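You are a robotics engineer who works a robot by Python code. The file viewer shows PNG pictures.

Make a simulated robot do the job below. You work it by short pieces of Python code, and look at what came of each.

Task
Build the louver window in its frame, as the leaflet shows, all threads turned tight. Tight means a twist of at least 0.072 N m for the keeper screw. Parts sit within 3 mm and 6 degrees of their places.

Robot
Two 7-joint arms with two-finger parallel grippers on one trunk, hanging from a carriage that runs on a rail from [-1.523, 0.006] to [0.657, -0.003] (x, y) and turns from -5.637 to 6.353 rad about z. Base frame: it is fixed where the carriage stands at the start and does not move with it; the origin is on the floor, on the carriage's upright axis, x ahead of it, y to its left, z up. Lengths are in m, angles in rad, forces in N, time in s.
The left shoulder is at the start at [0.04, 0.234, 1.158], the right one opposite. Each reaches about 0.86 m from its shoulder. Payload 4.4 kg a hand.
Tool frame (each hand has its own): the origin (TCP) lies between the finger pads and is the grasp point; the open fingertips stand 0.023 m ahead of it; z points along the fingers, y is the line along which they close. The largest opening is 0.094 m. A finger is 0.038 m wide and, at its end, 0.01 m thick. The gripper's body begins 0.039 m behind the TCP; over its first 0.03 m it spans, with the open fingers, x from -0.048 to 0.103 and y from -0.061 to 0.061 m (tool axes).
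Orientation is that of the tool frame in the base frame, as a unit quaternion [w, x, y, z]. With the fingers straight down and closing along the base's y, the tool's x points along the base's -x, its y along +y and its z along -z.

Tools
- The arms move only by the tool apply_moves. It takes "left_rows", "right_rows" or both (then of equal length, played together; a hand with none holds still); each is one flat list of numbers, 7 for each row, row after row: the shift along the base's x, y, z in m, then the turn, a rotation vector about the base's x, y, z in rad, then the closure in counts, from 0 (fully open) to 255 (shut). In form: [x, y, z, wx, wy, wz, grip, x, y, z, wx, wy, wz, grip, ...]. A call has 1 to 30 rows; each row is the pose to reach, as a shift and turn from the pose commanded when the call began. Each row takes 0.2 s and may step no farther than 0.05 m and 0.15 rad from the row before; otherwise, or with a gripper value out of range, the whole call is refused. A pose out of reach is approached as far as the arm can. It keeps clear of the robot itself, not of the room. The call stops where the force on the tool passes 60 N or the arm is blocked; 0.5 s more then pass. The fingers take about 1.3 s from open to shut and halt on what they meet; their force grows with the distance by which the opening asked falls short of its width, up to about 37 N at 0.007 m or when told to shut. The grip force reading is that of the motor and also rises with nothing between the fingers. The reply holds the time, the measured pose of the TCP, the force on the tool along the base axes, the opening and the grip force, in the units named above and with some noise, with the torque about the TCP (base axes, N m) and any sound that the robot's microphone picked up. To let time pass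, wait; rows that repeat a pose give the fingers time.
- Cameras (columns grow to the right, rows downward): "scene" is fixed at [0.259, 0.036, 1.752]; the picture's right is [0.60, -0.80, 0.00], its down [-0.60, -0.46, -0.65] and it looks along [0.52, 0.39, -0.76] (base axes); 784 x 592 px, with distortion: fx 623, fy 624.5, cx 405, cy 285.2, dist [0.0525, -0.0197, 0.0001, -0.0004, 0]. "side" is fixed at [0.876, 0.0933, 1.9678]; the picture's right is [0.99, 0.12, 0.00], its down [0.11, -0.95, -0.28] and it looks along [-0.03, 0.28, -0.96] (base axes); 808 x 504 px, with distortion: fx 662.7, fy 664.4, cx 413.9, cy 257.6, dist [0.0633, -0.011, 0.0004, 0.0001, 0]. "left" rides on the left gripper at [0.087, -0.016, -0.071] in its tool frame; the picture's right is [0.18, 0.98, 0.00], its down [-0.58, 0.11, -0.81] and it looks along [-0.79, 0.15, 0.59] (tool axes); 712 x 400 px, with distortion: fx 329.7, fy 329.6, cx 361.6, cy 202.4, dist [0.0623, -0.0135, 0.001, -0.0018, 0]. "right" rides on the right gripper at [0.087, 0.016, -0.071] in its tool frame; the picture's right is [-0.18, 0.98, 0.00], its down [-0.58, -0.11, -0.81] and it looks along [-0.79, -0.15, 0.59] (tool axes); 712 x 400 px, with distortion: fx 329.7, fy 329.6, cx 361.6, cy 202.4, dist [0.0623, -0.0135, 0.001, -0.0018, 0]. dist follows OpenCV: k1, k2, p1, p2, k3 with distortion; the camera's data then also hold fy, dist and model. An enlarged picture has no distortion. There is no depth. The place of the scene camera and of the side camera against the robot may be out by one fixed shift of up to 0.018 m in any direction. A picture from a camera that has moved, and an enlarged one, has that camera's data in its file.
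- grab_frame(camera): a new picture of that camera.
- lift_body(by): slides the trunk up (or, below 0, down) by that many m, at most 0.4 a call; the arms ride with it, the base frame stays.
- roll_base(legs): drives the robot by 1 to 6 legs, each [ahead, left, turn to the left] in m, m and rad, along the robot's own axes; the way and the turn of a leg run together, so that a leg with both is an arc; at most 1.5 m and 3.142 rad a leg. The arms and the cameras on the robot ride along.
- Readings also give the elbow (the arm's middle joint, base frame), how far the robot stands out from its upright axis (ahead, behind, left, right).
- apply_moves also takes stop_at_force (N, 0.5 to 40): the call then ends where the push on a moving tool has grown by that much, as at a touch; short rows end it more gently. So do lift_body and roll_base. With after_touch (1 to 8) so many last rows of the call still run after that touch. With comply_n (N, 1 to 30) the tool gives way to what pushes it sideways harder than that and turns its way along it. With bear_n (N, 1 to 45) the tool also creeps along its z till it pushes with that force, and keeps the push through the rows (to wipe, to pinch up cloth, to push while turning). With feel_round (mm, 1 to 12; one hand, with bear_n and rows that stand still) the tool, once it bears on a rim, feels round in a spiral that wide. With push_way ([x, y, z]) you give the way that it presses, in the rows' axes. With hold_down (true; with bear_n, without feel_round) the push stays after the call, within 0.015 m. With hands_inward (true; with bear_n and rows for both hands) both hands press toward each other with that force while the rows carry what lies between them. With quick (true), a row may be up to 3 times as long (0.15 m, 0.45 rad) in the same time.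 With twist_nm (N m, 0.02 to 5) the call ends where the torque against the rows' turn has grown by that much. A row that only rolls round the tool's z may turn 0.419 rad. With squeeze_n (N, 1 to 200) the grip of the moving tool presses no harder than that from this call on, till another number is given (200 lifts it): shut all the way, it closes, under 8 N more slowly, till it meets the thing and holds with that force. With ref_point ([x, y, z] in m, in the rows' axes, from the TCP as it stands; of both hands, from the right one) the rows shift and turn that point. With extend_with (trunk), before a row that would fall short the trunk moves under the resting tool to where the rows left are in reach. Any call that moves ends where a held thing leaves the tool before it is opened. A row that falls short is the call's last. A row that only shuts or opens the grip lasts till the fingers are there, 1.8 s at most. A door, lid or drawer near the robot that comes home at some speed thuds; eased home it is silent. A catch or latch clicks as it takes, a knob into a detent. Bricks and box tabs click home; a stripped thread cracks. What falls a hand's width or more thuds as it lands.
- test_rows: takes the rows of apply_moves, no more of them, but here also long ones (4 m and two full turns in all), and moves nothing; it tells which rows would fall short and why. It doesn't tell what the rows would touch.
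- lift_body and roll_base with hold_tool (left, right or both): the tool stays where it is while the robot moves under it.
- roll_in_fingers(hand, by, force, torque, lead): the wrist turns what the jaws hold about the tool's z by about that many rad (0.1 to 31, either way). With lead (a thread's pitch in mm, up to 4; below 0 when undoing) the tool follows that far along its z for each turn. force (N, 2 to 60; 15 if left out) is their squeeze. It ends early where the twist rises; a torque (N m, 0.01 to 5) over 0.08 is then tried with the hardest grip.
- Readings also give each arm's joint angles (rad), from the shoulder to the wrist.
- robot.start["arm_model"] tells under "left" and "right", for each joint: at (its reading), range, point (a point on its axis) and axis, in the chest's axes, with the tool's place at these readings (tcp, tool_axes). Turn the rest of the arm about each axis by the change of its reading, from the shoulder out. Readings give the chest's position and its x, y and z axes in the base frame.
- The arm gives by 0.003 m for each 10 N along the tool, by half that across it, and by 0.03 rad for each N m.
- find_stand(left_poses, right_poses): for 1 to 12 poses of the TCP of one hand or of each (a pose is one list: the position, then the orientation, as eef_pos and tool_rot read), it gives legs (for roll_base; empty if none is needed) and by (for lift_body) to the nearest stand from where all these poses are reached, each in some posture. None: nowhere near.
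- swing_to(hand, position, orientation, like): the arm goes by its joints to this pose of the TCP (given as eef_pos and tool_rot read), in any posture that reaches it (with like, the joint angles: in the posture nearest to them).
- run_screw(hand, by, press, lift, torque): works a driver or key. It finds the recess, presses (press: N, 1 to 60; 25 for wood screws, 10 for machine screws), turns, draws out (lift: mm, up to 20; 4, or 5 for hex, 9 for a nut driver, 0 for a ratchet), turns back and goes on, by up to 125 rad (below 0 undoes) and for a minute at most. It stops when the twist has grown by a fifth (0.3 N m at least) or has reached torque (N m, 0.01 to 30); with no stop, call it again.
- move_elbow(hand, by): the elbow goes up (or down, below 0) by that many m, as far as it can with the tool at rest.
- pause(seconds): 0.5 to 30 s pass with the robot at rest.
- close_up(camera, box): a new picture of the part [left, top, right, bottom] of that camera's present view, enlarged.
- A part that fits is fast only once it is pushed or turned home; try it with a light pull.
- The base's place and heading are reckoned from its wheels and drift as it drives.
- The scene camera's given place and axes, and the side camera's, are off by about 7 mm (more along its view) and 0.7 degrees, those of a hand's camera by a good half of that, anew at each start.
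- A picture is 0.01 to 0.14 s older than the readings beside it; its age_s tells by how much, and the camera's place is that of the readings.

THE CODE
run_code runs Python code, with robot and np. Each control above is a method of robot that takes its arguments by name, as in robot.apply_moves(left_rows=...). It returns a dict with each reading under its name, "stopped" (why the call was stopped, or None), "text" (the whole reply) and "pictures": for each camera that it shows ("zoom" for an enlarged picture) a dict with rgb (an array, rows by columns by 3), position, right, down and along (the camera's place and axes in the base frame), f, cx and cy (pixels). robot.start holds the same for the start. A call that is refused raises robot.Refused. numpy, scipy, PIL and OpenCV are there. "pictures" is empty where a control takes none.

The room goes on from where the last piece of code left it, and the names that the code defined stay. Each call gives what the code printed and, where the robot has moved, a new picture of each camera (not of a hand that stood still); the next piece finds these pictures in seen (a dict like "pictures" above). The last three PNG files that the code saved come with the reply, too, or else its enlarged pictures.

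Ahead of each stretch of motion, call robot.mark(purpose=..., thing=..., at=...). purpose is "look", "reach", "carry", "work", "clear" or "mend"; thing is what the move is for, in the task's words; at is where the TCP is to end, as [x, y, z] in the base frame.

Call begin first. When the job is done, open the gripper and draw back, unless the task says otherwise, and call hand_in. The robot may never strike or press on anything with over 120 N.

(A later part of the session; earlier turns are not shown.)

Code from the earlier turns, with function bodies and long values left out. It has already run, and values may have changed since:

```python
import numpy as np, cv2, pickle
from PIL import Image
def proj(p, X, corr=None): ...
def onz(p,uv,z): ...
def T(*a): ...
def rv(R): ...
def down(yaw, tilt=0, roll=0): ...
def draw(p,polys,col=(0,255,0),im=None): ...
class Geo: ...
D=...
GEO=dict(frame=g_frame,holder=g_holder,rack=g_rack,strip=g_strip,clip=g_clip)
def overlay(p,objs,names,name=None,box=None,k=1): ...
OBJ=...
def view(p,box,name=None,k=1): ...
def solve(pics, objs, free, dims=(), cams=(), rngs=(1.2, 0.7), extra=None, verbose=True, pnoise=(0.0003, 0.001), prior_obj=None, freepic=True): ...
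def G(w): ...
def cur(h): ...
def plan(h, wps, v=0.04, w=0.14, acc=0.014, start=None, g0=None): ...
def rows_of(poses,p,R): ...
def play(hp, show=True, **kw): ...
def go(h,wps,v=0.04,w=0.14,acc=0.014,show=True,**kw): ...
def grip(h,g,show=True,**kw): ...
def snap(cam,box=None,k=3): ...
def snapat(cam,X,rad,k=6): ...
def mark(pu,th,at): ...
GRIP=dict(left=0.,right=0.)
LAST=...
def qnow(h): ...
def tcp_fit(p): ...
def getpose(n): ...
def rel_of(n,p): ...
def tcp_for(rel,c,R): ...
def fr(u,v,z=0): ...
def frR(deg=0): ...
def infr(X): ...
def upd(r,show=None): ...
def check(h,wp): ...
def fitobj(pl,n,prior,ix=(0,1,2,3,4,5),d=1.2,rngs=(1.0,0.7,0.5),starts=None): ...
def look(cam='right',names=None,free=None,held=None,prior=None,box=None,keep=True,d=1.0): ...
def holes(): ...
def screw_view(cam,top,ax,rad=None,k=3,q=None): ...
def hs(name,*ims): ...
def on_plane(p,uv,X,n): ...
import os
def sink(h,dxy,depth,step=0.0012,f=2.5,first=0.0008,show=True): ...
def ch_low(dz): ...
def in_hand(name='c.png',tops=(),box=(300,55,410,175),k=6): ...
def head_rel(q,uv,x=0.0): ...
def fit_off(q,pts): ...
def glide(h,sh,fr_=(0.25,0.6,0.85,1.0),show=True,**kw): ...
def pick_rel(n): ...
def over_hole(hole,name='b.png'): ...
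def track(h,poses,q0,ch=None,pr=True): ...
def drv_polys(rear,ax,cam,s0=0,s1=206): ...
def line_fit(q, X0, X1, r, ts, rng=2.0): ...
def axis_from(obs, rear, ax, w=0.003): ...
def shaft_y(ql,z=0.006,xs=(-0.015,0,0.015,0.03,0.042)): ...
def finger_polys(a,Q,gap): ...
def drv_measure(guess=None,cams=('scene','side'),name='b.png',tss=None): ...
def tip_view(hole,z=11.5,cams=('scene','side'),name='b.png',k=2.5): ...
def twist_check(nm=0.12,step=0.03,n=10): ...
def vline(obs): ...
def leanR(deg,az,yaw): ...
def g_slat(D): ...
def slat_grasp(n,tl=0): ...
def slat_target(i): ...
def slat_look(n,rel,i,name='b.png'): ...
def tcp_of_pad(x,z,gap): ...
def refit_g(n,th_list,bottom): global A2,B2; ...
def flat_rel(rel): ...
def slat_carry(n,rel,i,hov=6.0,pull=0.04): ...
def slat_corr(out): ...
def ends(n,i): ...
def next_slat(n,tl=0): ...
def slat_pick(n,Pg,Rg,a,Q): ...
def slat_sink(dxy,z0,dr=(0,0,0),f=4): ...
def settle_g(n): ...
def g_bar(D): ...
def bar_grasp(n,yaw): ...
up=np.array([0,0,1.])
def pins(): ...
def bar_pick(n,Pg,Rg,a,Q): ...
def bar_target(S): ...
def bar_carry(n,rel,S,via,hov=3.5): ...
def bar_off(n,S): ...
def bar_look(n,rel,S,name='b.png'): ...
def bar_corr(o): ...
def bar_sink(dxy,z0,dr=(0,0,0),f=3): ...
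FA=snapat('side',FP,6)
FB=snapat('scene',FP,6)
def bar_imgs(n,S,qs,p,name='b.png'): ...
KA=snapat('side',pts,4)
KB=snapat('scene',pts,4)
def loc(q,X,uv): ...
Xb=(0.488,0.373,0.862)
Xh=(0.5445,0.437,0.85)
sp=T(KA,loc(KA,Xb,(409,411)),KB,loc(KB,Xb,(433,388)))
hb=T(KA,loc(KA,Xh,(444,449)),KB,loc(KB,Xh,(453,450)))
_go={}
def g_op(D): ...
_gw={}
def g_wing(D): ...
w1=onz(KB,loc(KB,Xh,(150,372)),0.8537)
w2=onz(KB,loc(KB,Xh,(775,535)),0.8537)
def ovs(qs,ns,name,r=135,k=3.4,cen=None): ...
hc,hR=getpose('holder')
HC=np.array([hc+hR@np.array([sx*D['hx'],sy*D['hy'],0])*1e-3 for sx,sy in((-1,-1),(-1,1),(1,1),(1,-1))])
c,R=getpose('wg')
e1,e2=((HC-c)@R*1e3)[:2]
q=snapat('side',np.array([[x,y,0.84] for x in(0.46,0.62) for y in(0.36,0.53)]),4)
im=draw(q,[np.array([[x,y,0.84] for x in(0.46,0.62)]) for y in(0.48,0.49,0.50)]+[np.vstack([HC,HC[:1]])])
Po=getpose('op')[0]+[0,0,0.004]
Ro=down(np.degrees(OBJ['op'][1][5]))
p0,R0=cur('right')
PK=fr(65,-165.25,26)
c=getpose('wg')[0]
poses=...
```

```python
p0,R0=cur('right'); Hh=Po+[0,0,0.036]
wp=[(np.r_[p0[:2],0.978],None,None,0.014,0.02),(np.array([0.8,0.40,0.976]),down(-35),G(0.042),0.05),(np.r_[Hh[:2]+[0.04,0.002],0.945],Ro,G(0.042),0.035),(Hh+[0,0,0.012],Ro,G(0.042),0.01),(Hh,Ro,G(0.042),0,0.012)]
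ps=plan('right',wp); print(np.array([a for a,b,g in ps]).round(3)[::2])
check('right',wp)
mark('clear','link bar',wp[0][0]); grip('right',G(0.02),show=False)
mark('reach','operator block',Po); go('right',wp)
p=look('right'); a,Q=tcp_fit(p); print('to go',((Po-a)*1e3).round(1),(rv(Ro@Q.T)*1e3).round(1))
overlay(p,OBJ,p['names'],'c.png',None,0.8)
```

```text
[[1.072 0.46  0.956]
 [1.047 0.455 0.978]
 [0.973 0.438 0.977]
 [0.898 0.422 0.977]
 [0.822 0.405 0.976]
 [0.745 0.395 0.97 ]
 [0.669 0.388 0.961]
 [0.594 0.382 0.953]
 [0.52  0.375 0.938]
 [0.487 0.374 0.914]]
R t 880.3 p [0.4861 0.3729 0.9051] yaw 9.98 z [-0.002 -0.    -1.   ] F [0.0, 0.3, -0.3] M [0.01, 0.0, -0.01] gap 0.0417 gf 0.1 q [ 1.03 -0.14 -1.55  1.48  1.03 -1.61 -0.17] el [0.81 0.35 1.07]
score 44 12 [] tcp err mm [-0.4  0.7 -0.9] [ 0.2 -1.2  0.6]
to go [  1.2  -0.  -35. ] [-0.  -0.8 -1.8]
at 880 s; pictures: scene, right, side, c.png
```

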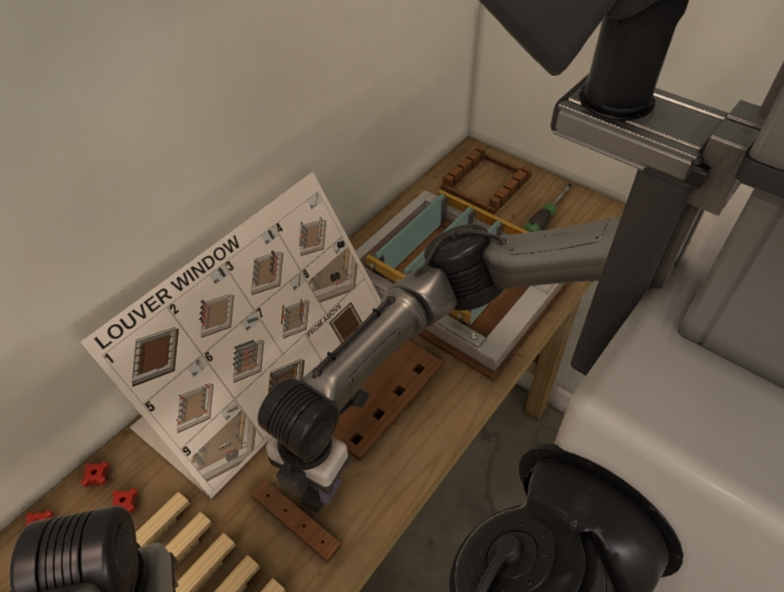

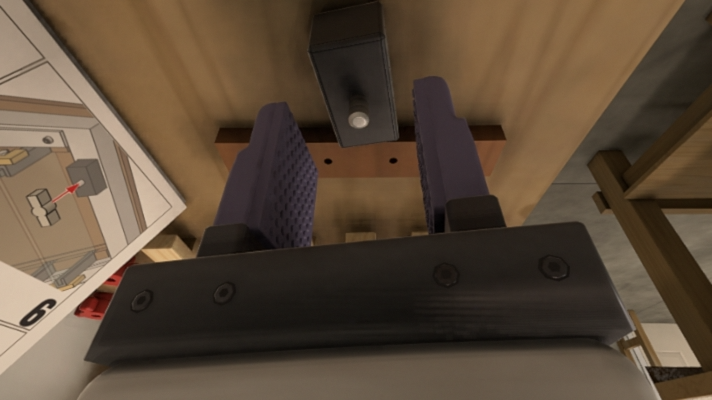

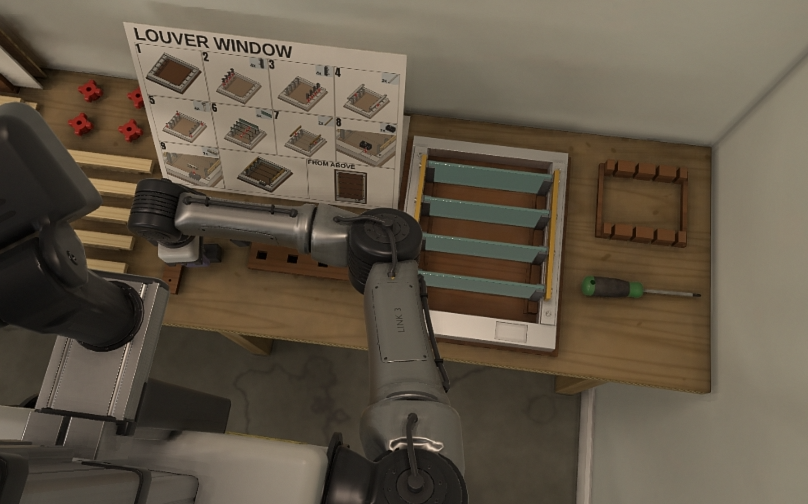

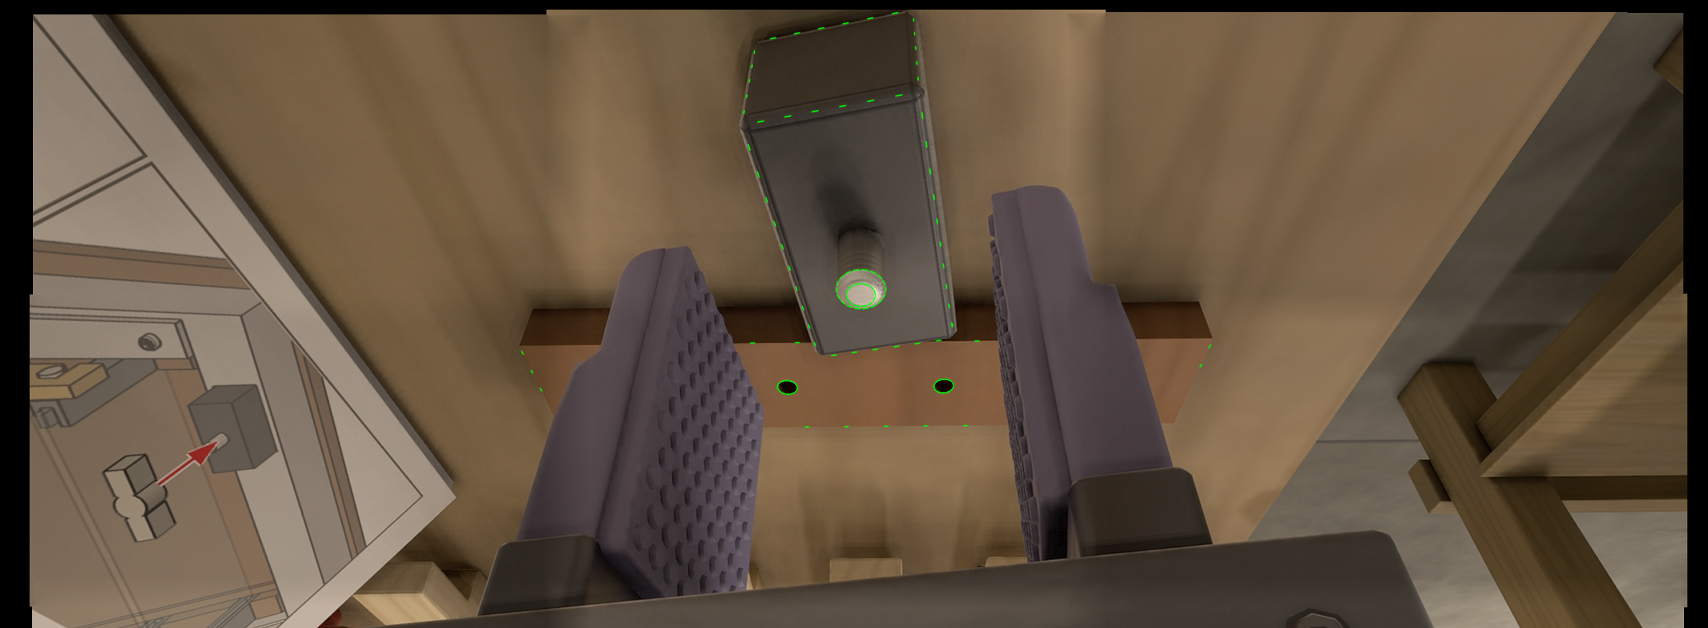

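```python
def go_down(Pg,Rg,a,Q,**kw):
    sh=Pg-a; dr=rv(Rg@Q.T); rows=[]
    for t in(0.15,0.42,0.7,0.9,1.0): k=min(1,t*1.6); rows+=[float(sh[0]*k),float(sh[1]*k),float(sh[2]*t),*[float(x) for x in dr*k],float(GRIP['right'])]
    r=upd(robot.apply_moves(right_rows=rows,**kw),'right'); return r
r=go_down(Po,Ro,a,Q); assert not r['stopped']
p=look('right'); rel=rel_of('op',p); print('rel',(rel[0]*1e3).round(1),rel[1].round(3)); assert abs(rel[0][1])<0.002
grip('right',255,squeeze_n=200)
relO=flat_rel(rel)
p=look('right',held=('op',relO),free={'op':(0,1,2,3,4,5)},prior=[0.001,0.001,0.001,0.01,0.01,0.01],d=0.6); relO=rel_of('op',p); print('rel',(relO[0]*1e3).round(1),relO[1].round(3))
overlay(p,OBJ,['op','rack'],'c.png',None,0.8)
```

```text
R t 881.6 p [0.487  0.3734 0.8686] yaw 9.98 z [-0.002 -0.    -1.   ] F [0.7, 0.2, 0.4] M [0.0, -0.03, 0.02] gap 0.0417 gf 0.0 q [ 0.99 -0.14 -1.58  1.42  0.99 -1.55 -0.2 ] el [0.81 0.34 1.06]
score 19 13 [] tcp err mm [-0.4  0.5 -0. ] [-1.   0.7 -1.1]
rel [0.3 0.4 3.4] [[ 1.     0.    -0.003]
 [ 0.    -1.     0.001]
 [-0.003 -0.001 -1.   ]]
R t 882.6 p [0.4875 0.3737 0.8687] yaw 9.98 z [-0.004 -0.    -1.   ] F [0.0, 0.1, 0.1] M [0.01, 0.03, 0.0] gap 0.0273 gf 36.8 q [ 0.99 -0.14 -1.58  1.42  0.99 -1.55 -0.2 ] el [0.81 0.34 1.06]
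  stopped: None {'right_mean force': [0.17, -0.19, 0.1]}
score 6 5 [37.0, 35.6, 35.4] tcp err mm [-0.4  1.  -0.5] [-1.1 -1.9 -1.1]
rel [0.8 0.3 2.6] [[ 1.     0.002 -0.002]
 [ 0.002 -1.    -0.003]
 [-0.002  0.003 -1.   ]]
at 883 s; pictures: scene, right, side, c.png
```

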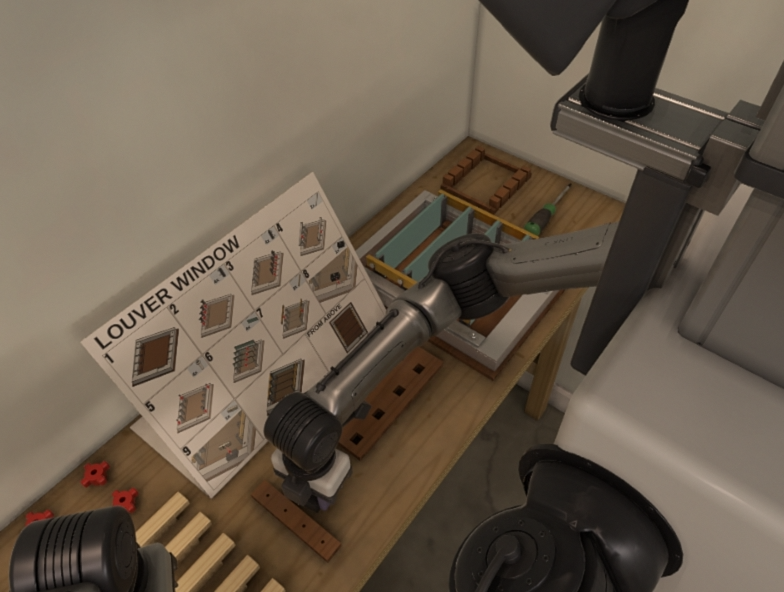

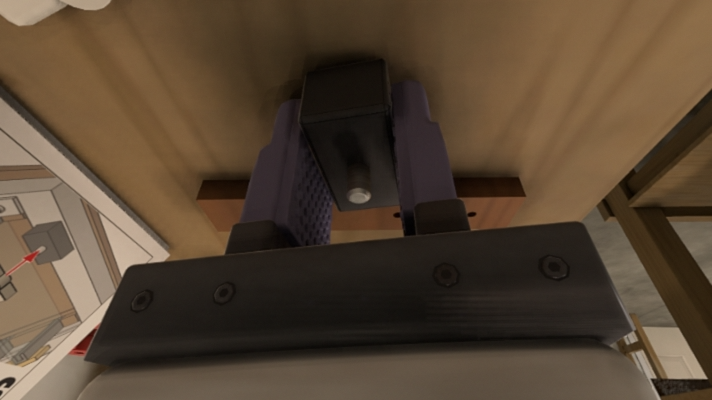

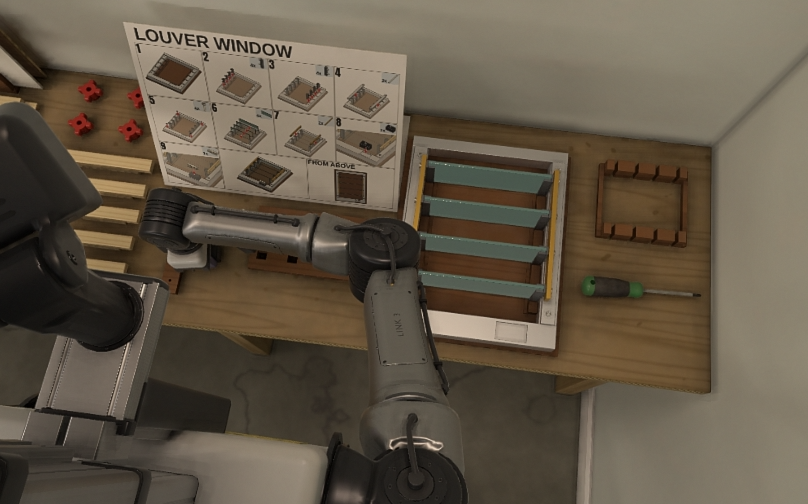

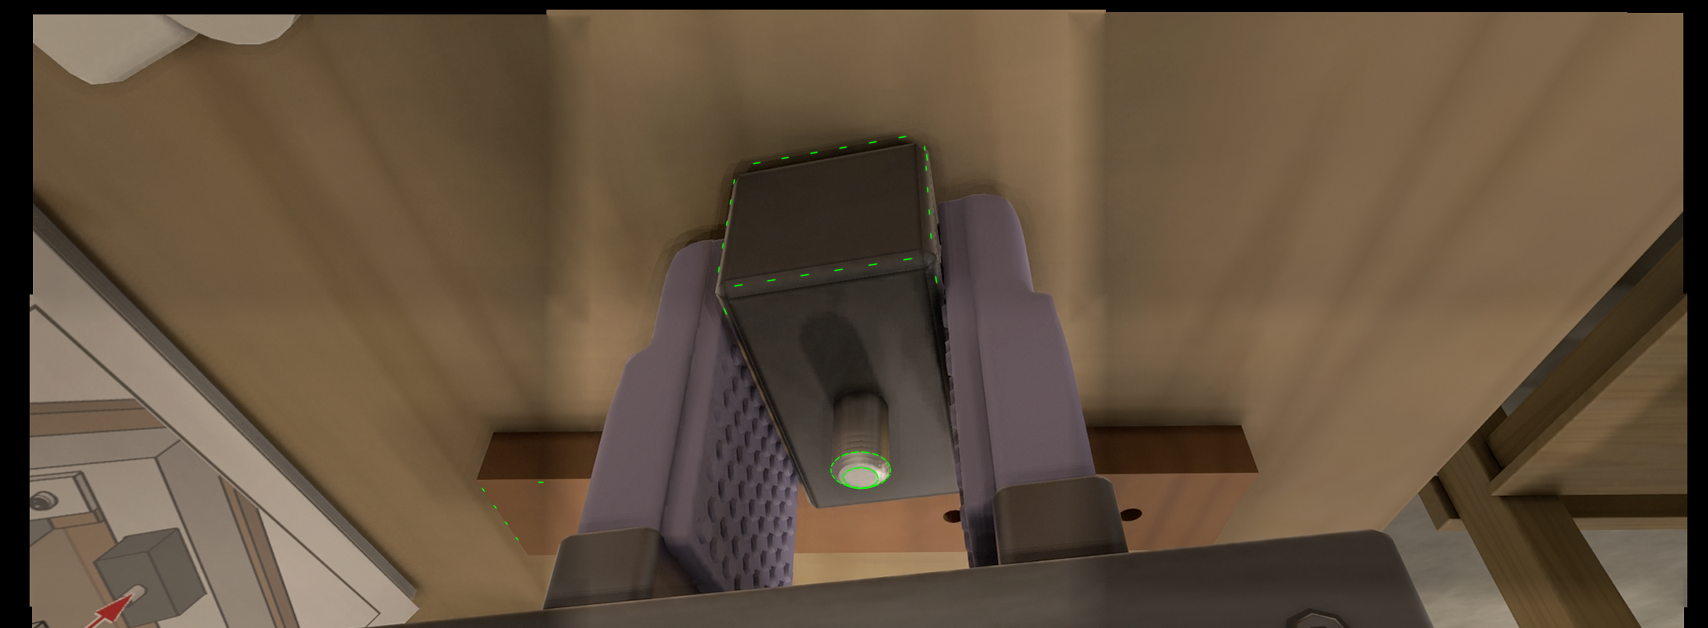

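```python
D['oh']=25.7
relO=flat_rel((np.array([0.0005,0,0.0031]),relO[1]))
pu,pv=(D['pu0']+D['pu1'])/2,(D['pv0']+D['pv1'])/2
P,R=tcp_for(relO,fr(pu,pv,26+6),frR()); p0,R0=cur('right'); zc=0.946
wp=[(p0+[0.001,0,0.02],None,None,0.005,0.008),(np.r_[p0[:2]+[0.01,-0.002],zc-0.01],None,None,0.025),(np.array([0.80,0.305,zc]),R,None,0.05),(np.r_[P[:2],zc],R,None,0.014),(P,R,None,0,0.009)]
ps=plan('right',wp,v=0.036,acc=0.009); check('right',wp); print(np.array([a for a,b,g in ps]).round(3)[::2],len(ps))
mark('carry','operator block',P-[0,0,0.010]); r=play({'right':ps}); assert not r['stopped']
def op_look(rel):
    p=look('right',held=('op',rel),free={'op':(0,1,2,3,4,5)},prior=[0.001,0.001,0.001,0.006,0.006,0.006],d=0.6); c,R=getpose('op'); x0=OBJ['op'][1].copy()
    print('by hand: bottom centre minus pocket',(infr(c+R@[0,0,-0.026])-[pu,pv,0]).round(2),'rot',((x0[3:]-[0,0,-0.0051])*1e3).round(1))
    pts=np.array([c+[sx*0.05,sy*0.04,z] for sx in(-1,1) for sy in(-1,1) for z in(0.015,-0.04)])
    qs=[snapat(k,pts,6) for k in('side','scene')]
    for q in qs: q['there']=set(OBJ)
    rows=[]
    for q in qs:
        u=np.round(proj(q,c-[0,0,0.02])); overlay(q,OBJ,['op','frame'],'t.png',[u[0]-150,u[1]-130,u[0]+150,u[1]+130],3); rows.append(np.array(Image.open('t.png')))
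    os.remove('t.png'); hs('b.png',*rows); overlay(p,OBJ,['op','frame','g4','kL','kR'],'c.png',None,0.8); return p,qs
p,qs=op_look(relO)
```

```text
[[0.488 0.374 0.875]
 [0.489 0.374 0.891]
 [0.498 0.372 0.925]
 [0.558 0.358 0.938]
 [0.626 0.343 0.94 ]
 [0.694 0.328 0.942]
 [0.762 0.313 0.945]
 [0.83  0.304 0.946]
 [0.899 0.301 0.946]
 [0.968 0.298 0.946]
 [1.013 0.296 0.946]
 [1.022 0.296 0.931]
 [1.022 0.296 0.916]] 25
R t 888.1 p [1.0219 0.2951 0.9163] yaw -0.23 z [ 0.002  0.002 -1.   ] F [0.9, 0.2, 0.2] M [-0.01, 0.03, -0.01] gap 0.0273 gf 36.9 q [ 0.89  1.41 -1.47  2.31  1.09 -1.24 -0.6 ] el [1.25 0.1  1.2 ]
score 38 16 [36.7, 36.2, 36.0] tcp err mm [ 0.9 -0.2  0.1] [-0.3  1.1 -1.5]
by hand: bottom centre minus pocket [-0.23 -0.98  6.08] rot [-0.5 -2.7 -3.6]
at 888 s; pictures: scene, right, side, b.png, c.png
```

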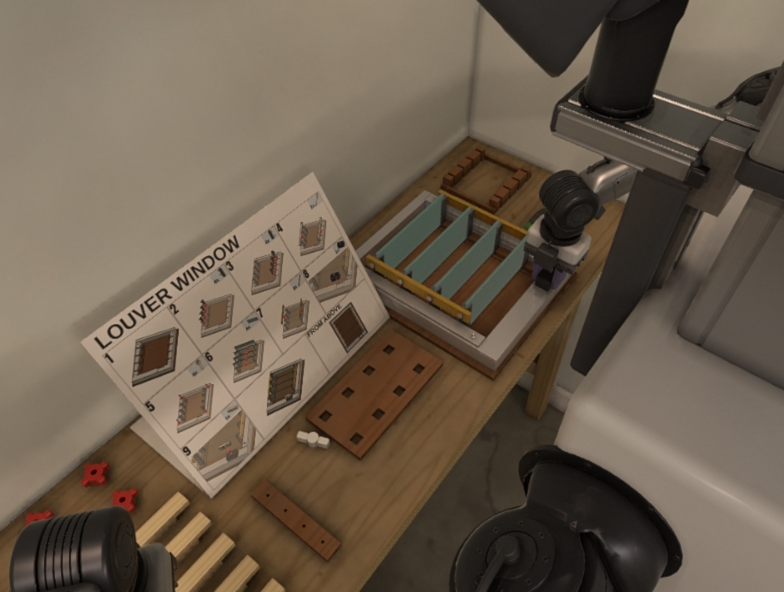

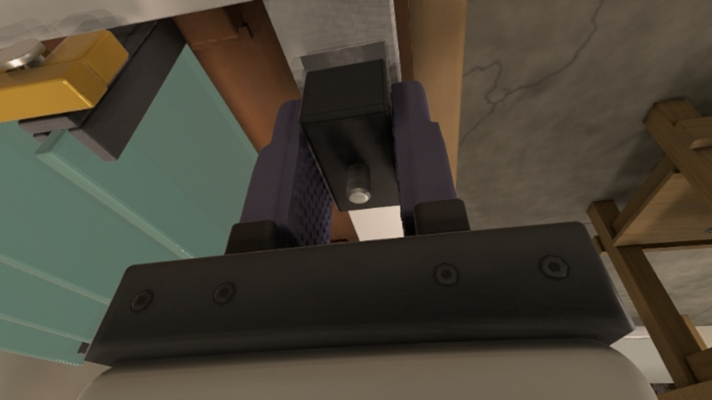

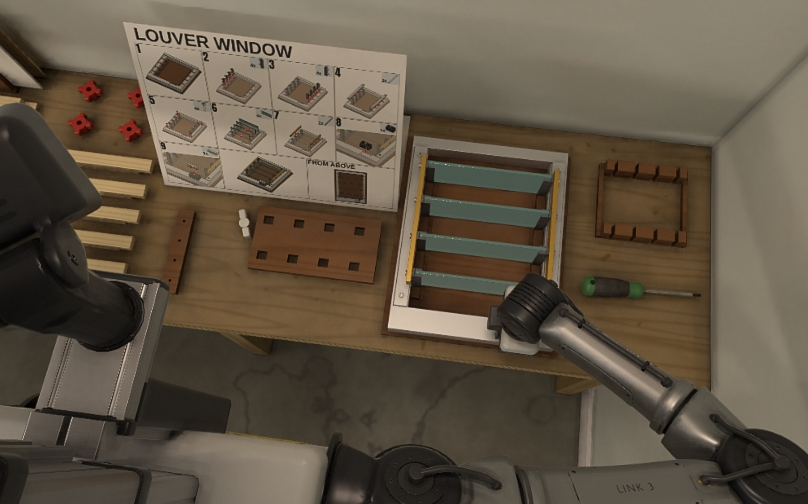

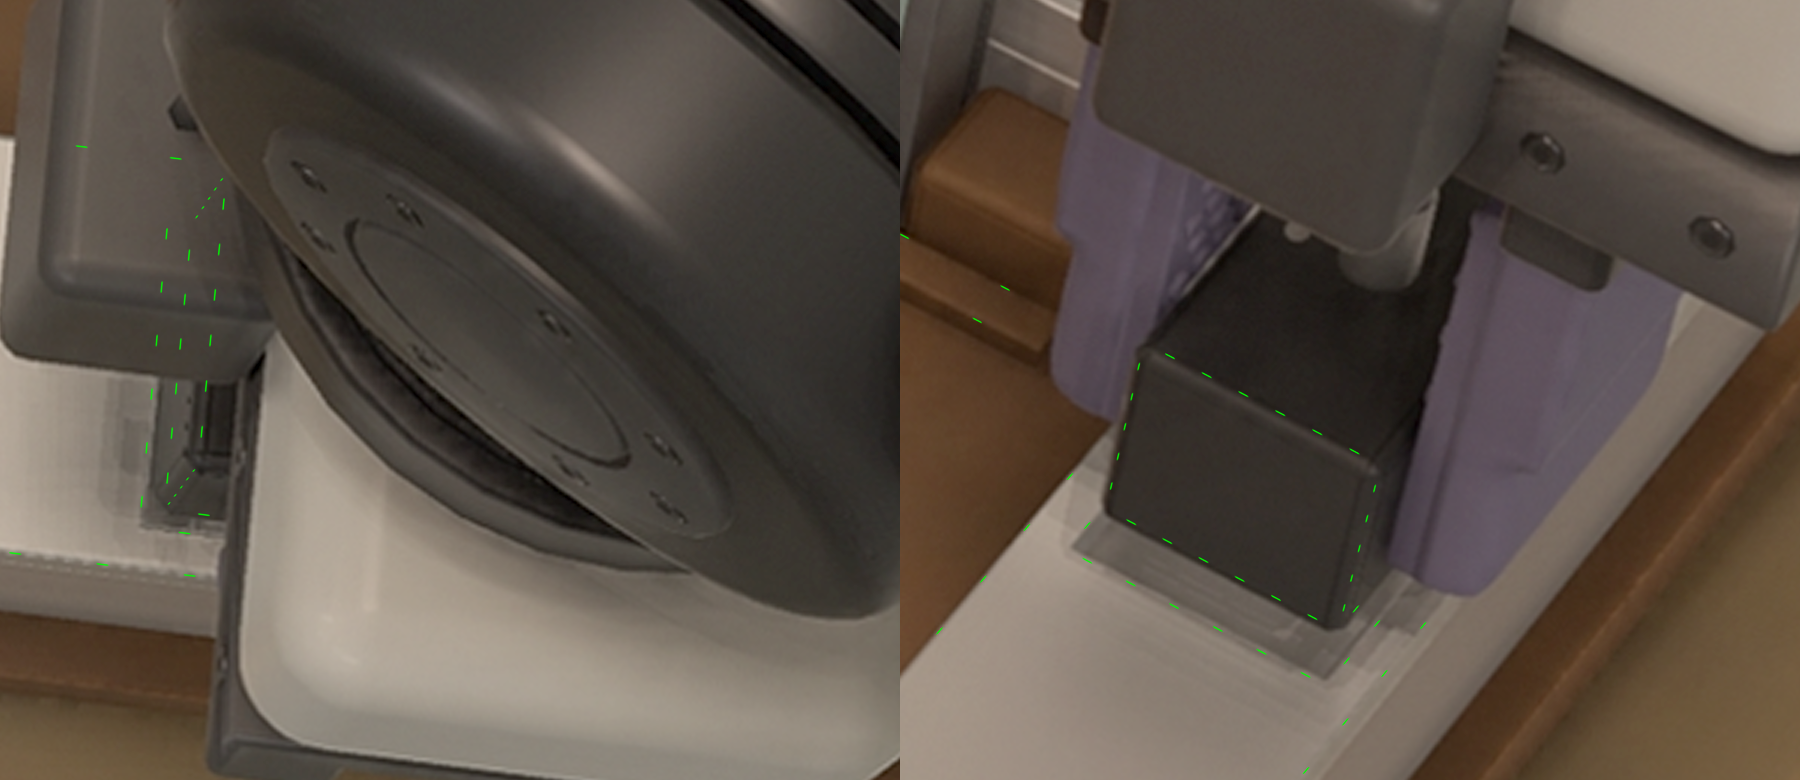

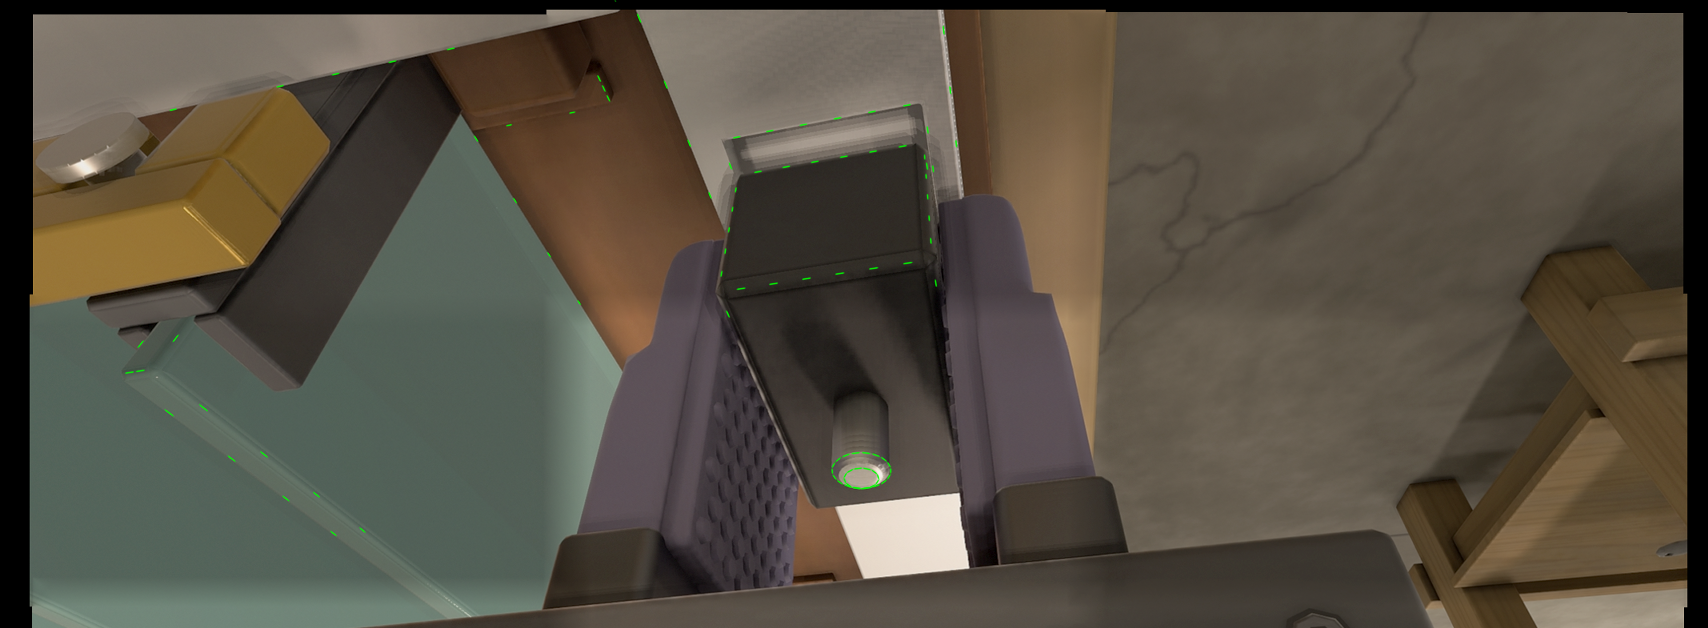

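```python
relO=rel_of('op',p); rows=[]
for zz in(0.001,0.0025,0.004,0.0052,0.0064,0.0076,0.0088,0.010,0.0112,0.0124): rows+=[0.0002,0.001,-zz,0,0.001,0.003,255]
r=upd(robot.apply_moves(right_rows=[float(x) for x in rows],stop_at_force=4),'right')
p,qs=op_look(relO)
```

```text
R t 890.2 p [1.0223 0.2978 0.9096] yaw -0.23 z [ 0.004  0.002 -1.   ] F [0.5, -0.4, -0.8] M [-0.02, -0.04, 0.03] gap 0.0273 gf 37.5 q [ 0.88  1.4  -1.48  2.3   1.07 -1.23 -0.6 ] el [1.25 0.1  1.2 ]
  stopped: stopped in row 8 (right hand): the force on the tool changed by as much as was asked {}
score 37 23 [44.0, 44.0, 43.9] tcp err mm [ 0.5 -1.4 -0.2] [-1.   1.9 -2.8]
by hand: bottom centre minus pocket [-0.2   0.45 -1.02] rot [-3.1 -4.  -4.4]
at 890 s; pictures: scene, right, side, b.png, c.png
```

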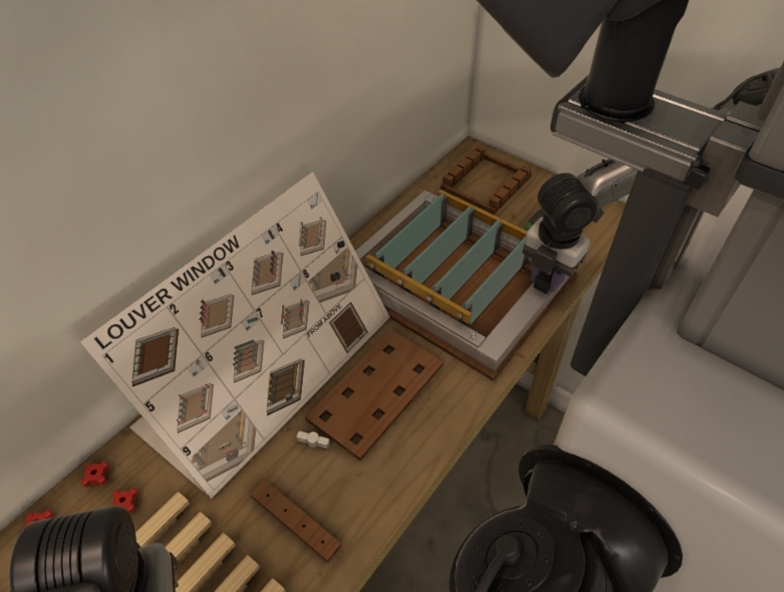

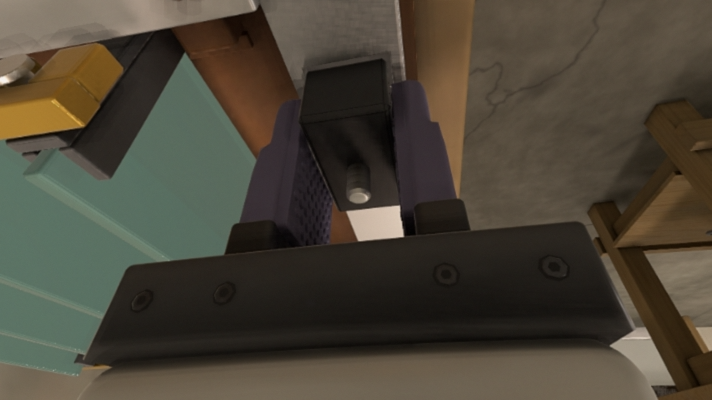

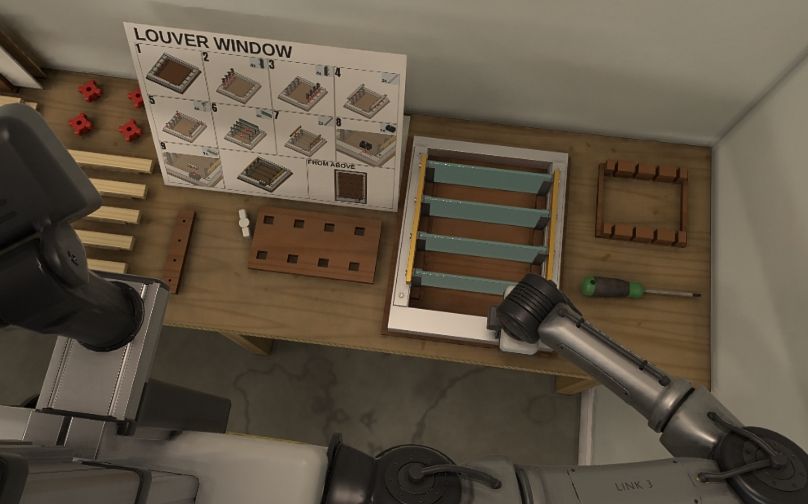

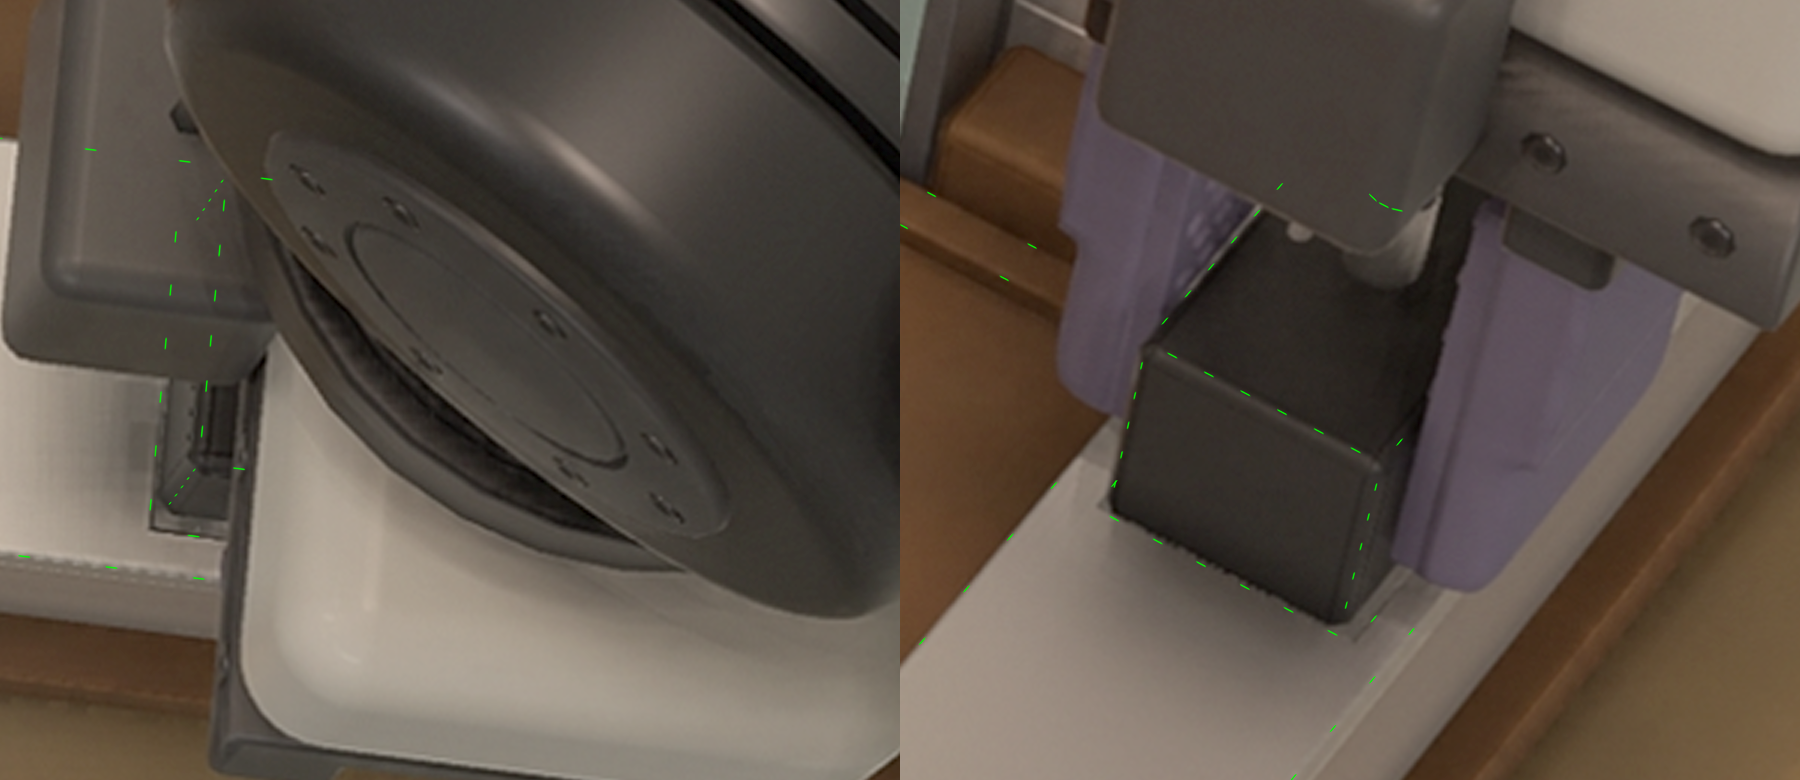

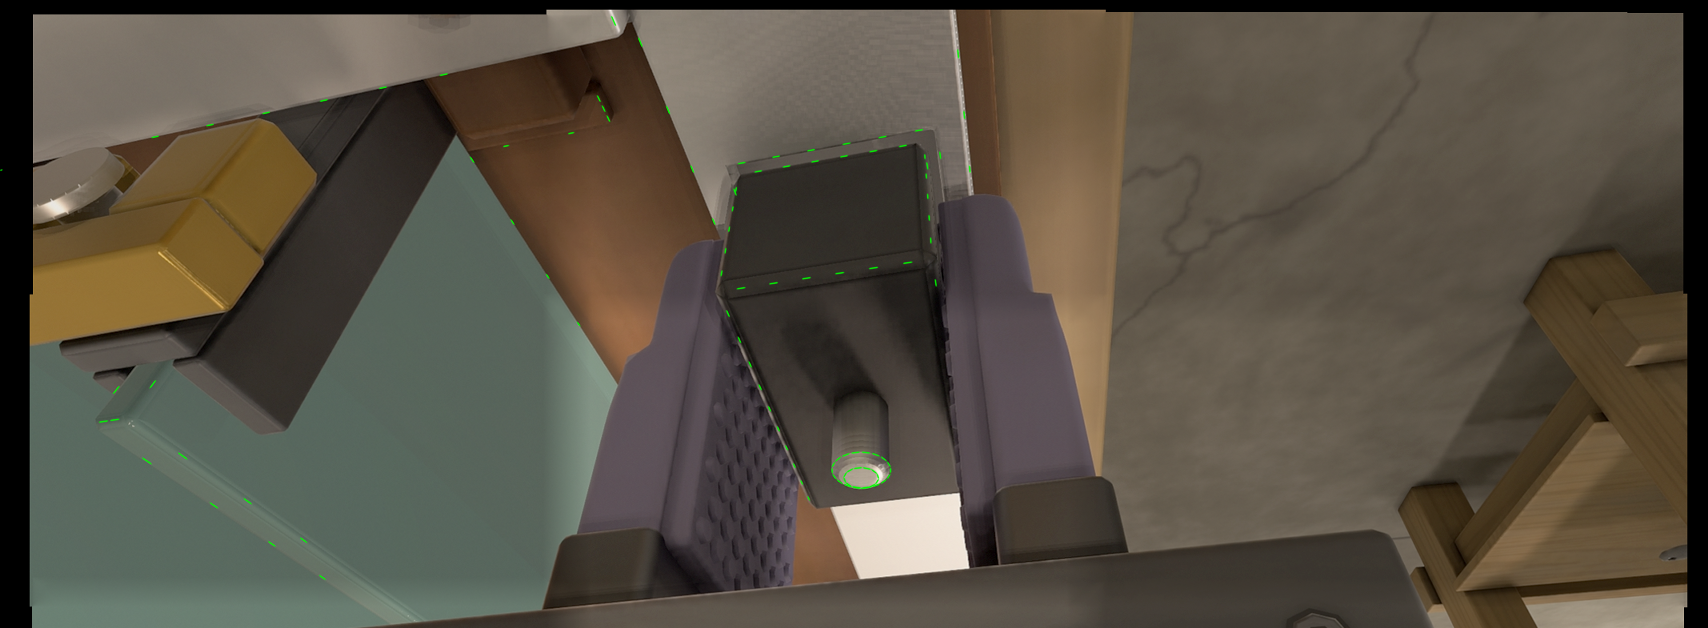

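```python
print(LAST['text'][-900:])
z1=snap('right',[285,45,405,105],6); c=getpose('op')[0]
Image.fromarray(np.clip(z1['rgb'].astype(float)*1.6,0,255).astype(np.uint8)).resize((1800,int(1800*z1['rgb'].shape[0]/z1['rgb'].shape[1])),Image.BICUBIC).save('a.png')
ims=[]
for q,X in((qs[0],fr(39,-178,0)),(qs[1],fr(39,-165,0))):
    u=np.round(proj(q,X)); r_=50 if q is qs[0] else 65; v=view(q,[u[0]-r_,u[1]-r_,u[0]+r_,u[1]+r_],None,900/(2*r_)); ims.append(v['rgb'])
hs('b.png',*ims)
for X in(fr(39,-165,0),): 
    u=np.round(proj(FB,fr(65,-165,0))); view(FB,[u[0]-130,u[1]-110,u[0]+130,u[1]+110],'t1.png',3.5); u=np.round(proj(FA,fr(65,-165,0))); view(FA,[u[0]-130,u[1]-110,u[0]+130,u[1]+110],'t2.png',3.5)
hs('c.png',np.array(Image.open('t1.png')),np.array(Image.open('t2.png'))); os.remove('t1.png'); os.remove('t2.png')
```

```text
nt angles: [1.012, 1.517, -1.166, 2.224, 1.454, -1.466, 0.115]
left_elbow: [0.0478, 0.0988, 1.2356]
right_eef_pos: [1.0223, 0.2978, 0.9096]
right_tool_rot: [-0.001, 1.0, -0.002, 0.002]
right_force: [0.5, -0.4, -0.8]
right_ft_torque: [-0.02, -0.04, 0.03]
right_finger_gap: 0.0273
right_gripper_force: 37.5
right_joint angles: [0.883, 1.396, -1.477, 2.295, 1.072, -1.225, -0.604]
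right_elbow: [1.2543, 0.0995, 1.1964]
right joints allow a turn about the tool's z of: [3.665, -2.443]
trunk travel left (down, up): [-0.472, 0.298]
robot x, y, heading: [0.6507, -0.0039, 1.55]
stands out: [0.408, 0.094, 0.678, 0.669]
chest position: [0.6528, -0.0034, 1.2549]
chest axes: [[0.0203, 0.9998, -0.0001], [-0.9998, 0.0203, 0.0], [0.0, 0.0001, 1.0]]
stopped in row 8 (right hand): the force on the tool changed by as much as was asked; the commanded pose now lies on the row's line, as far along as the tool got
at 890 s; pictures: a.png, b.png, c.png
```

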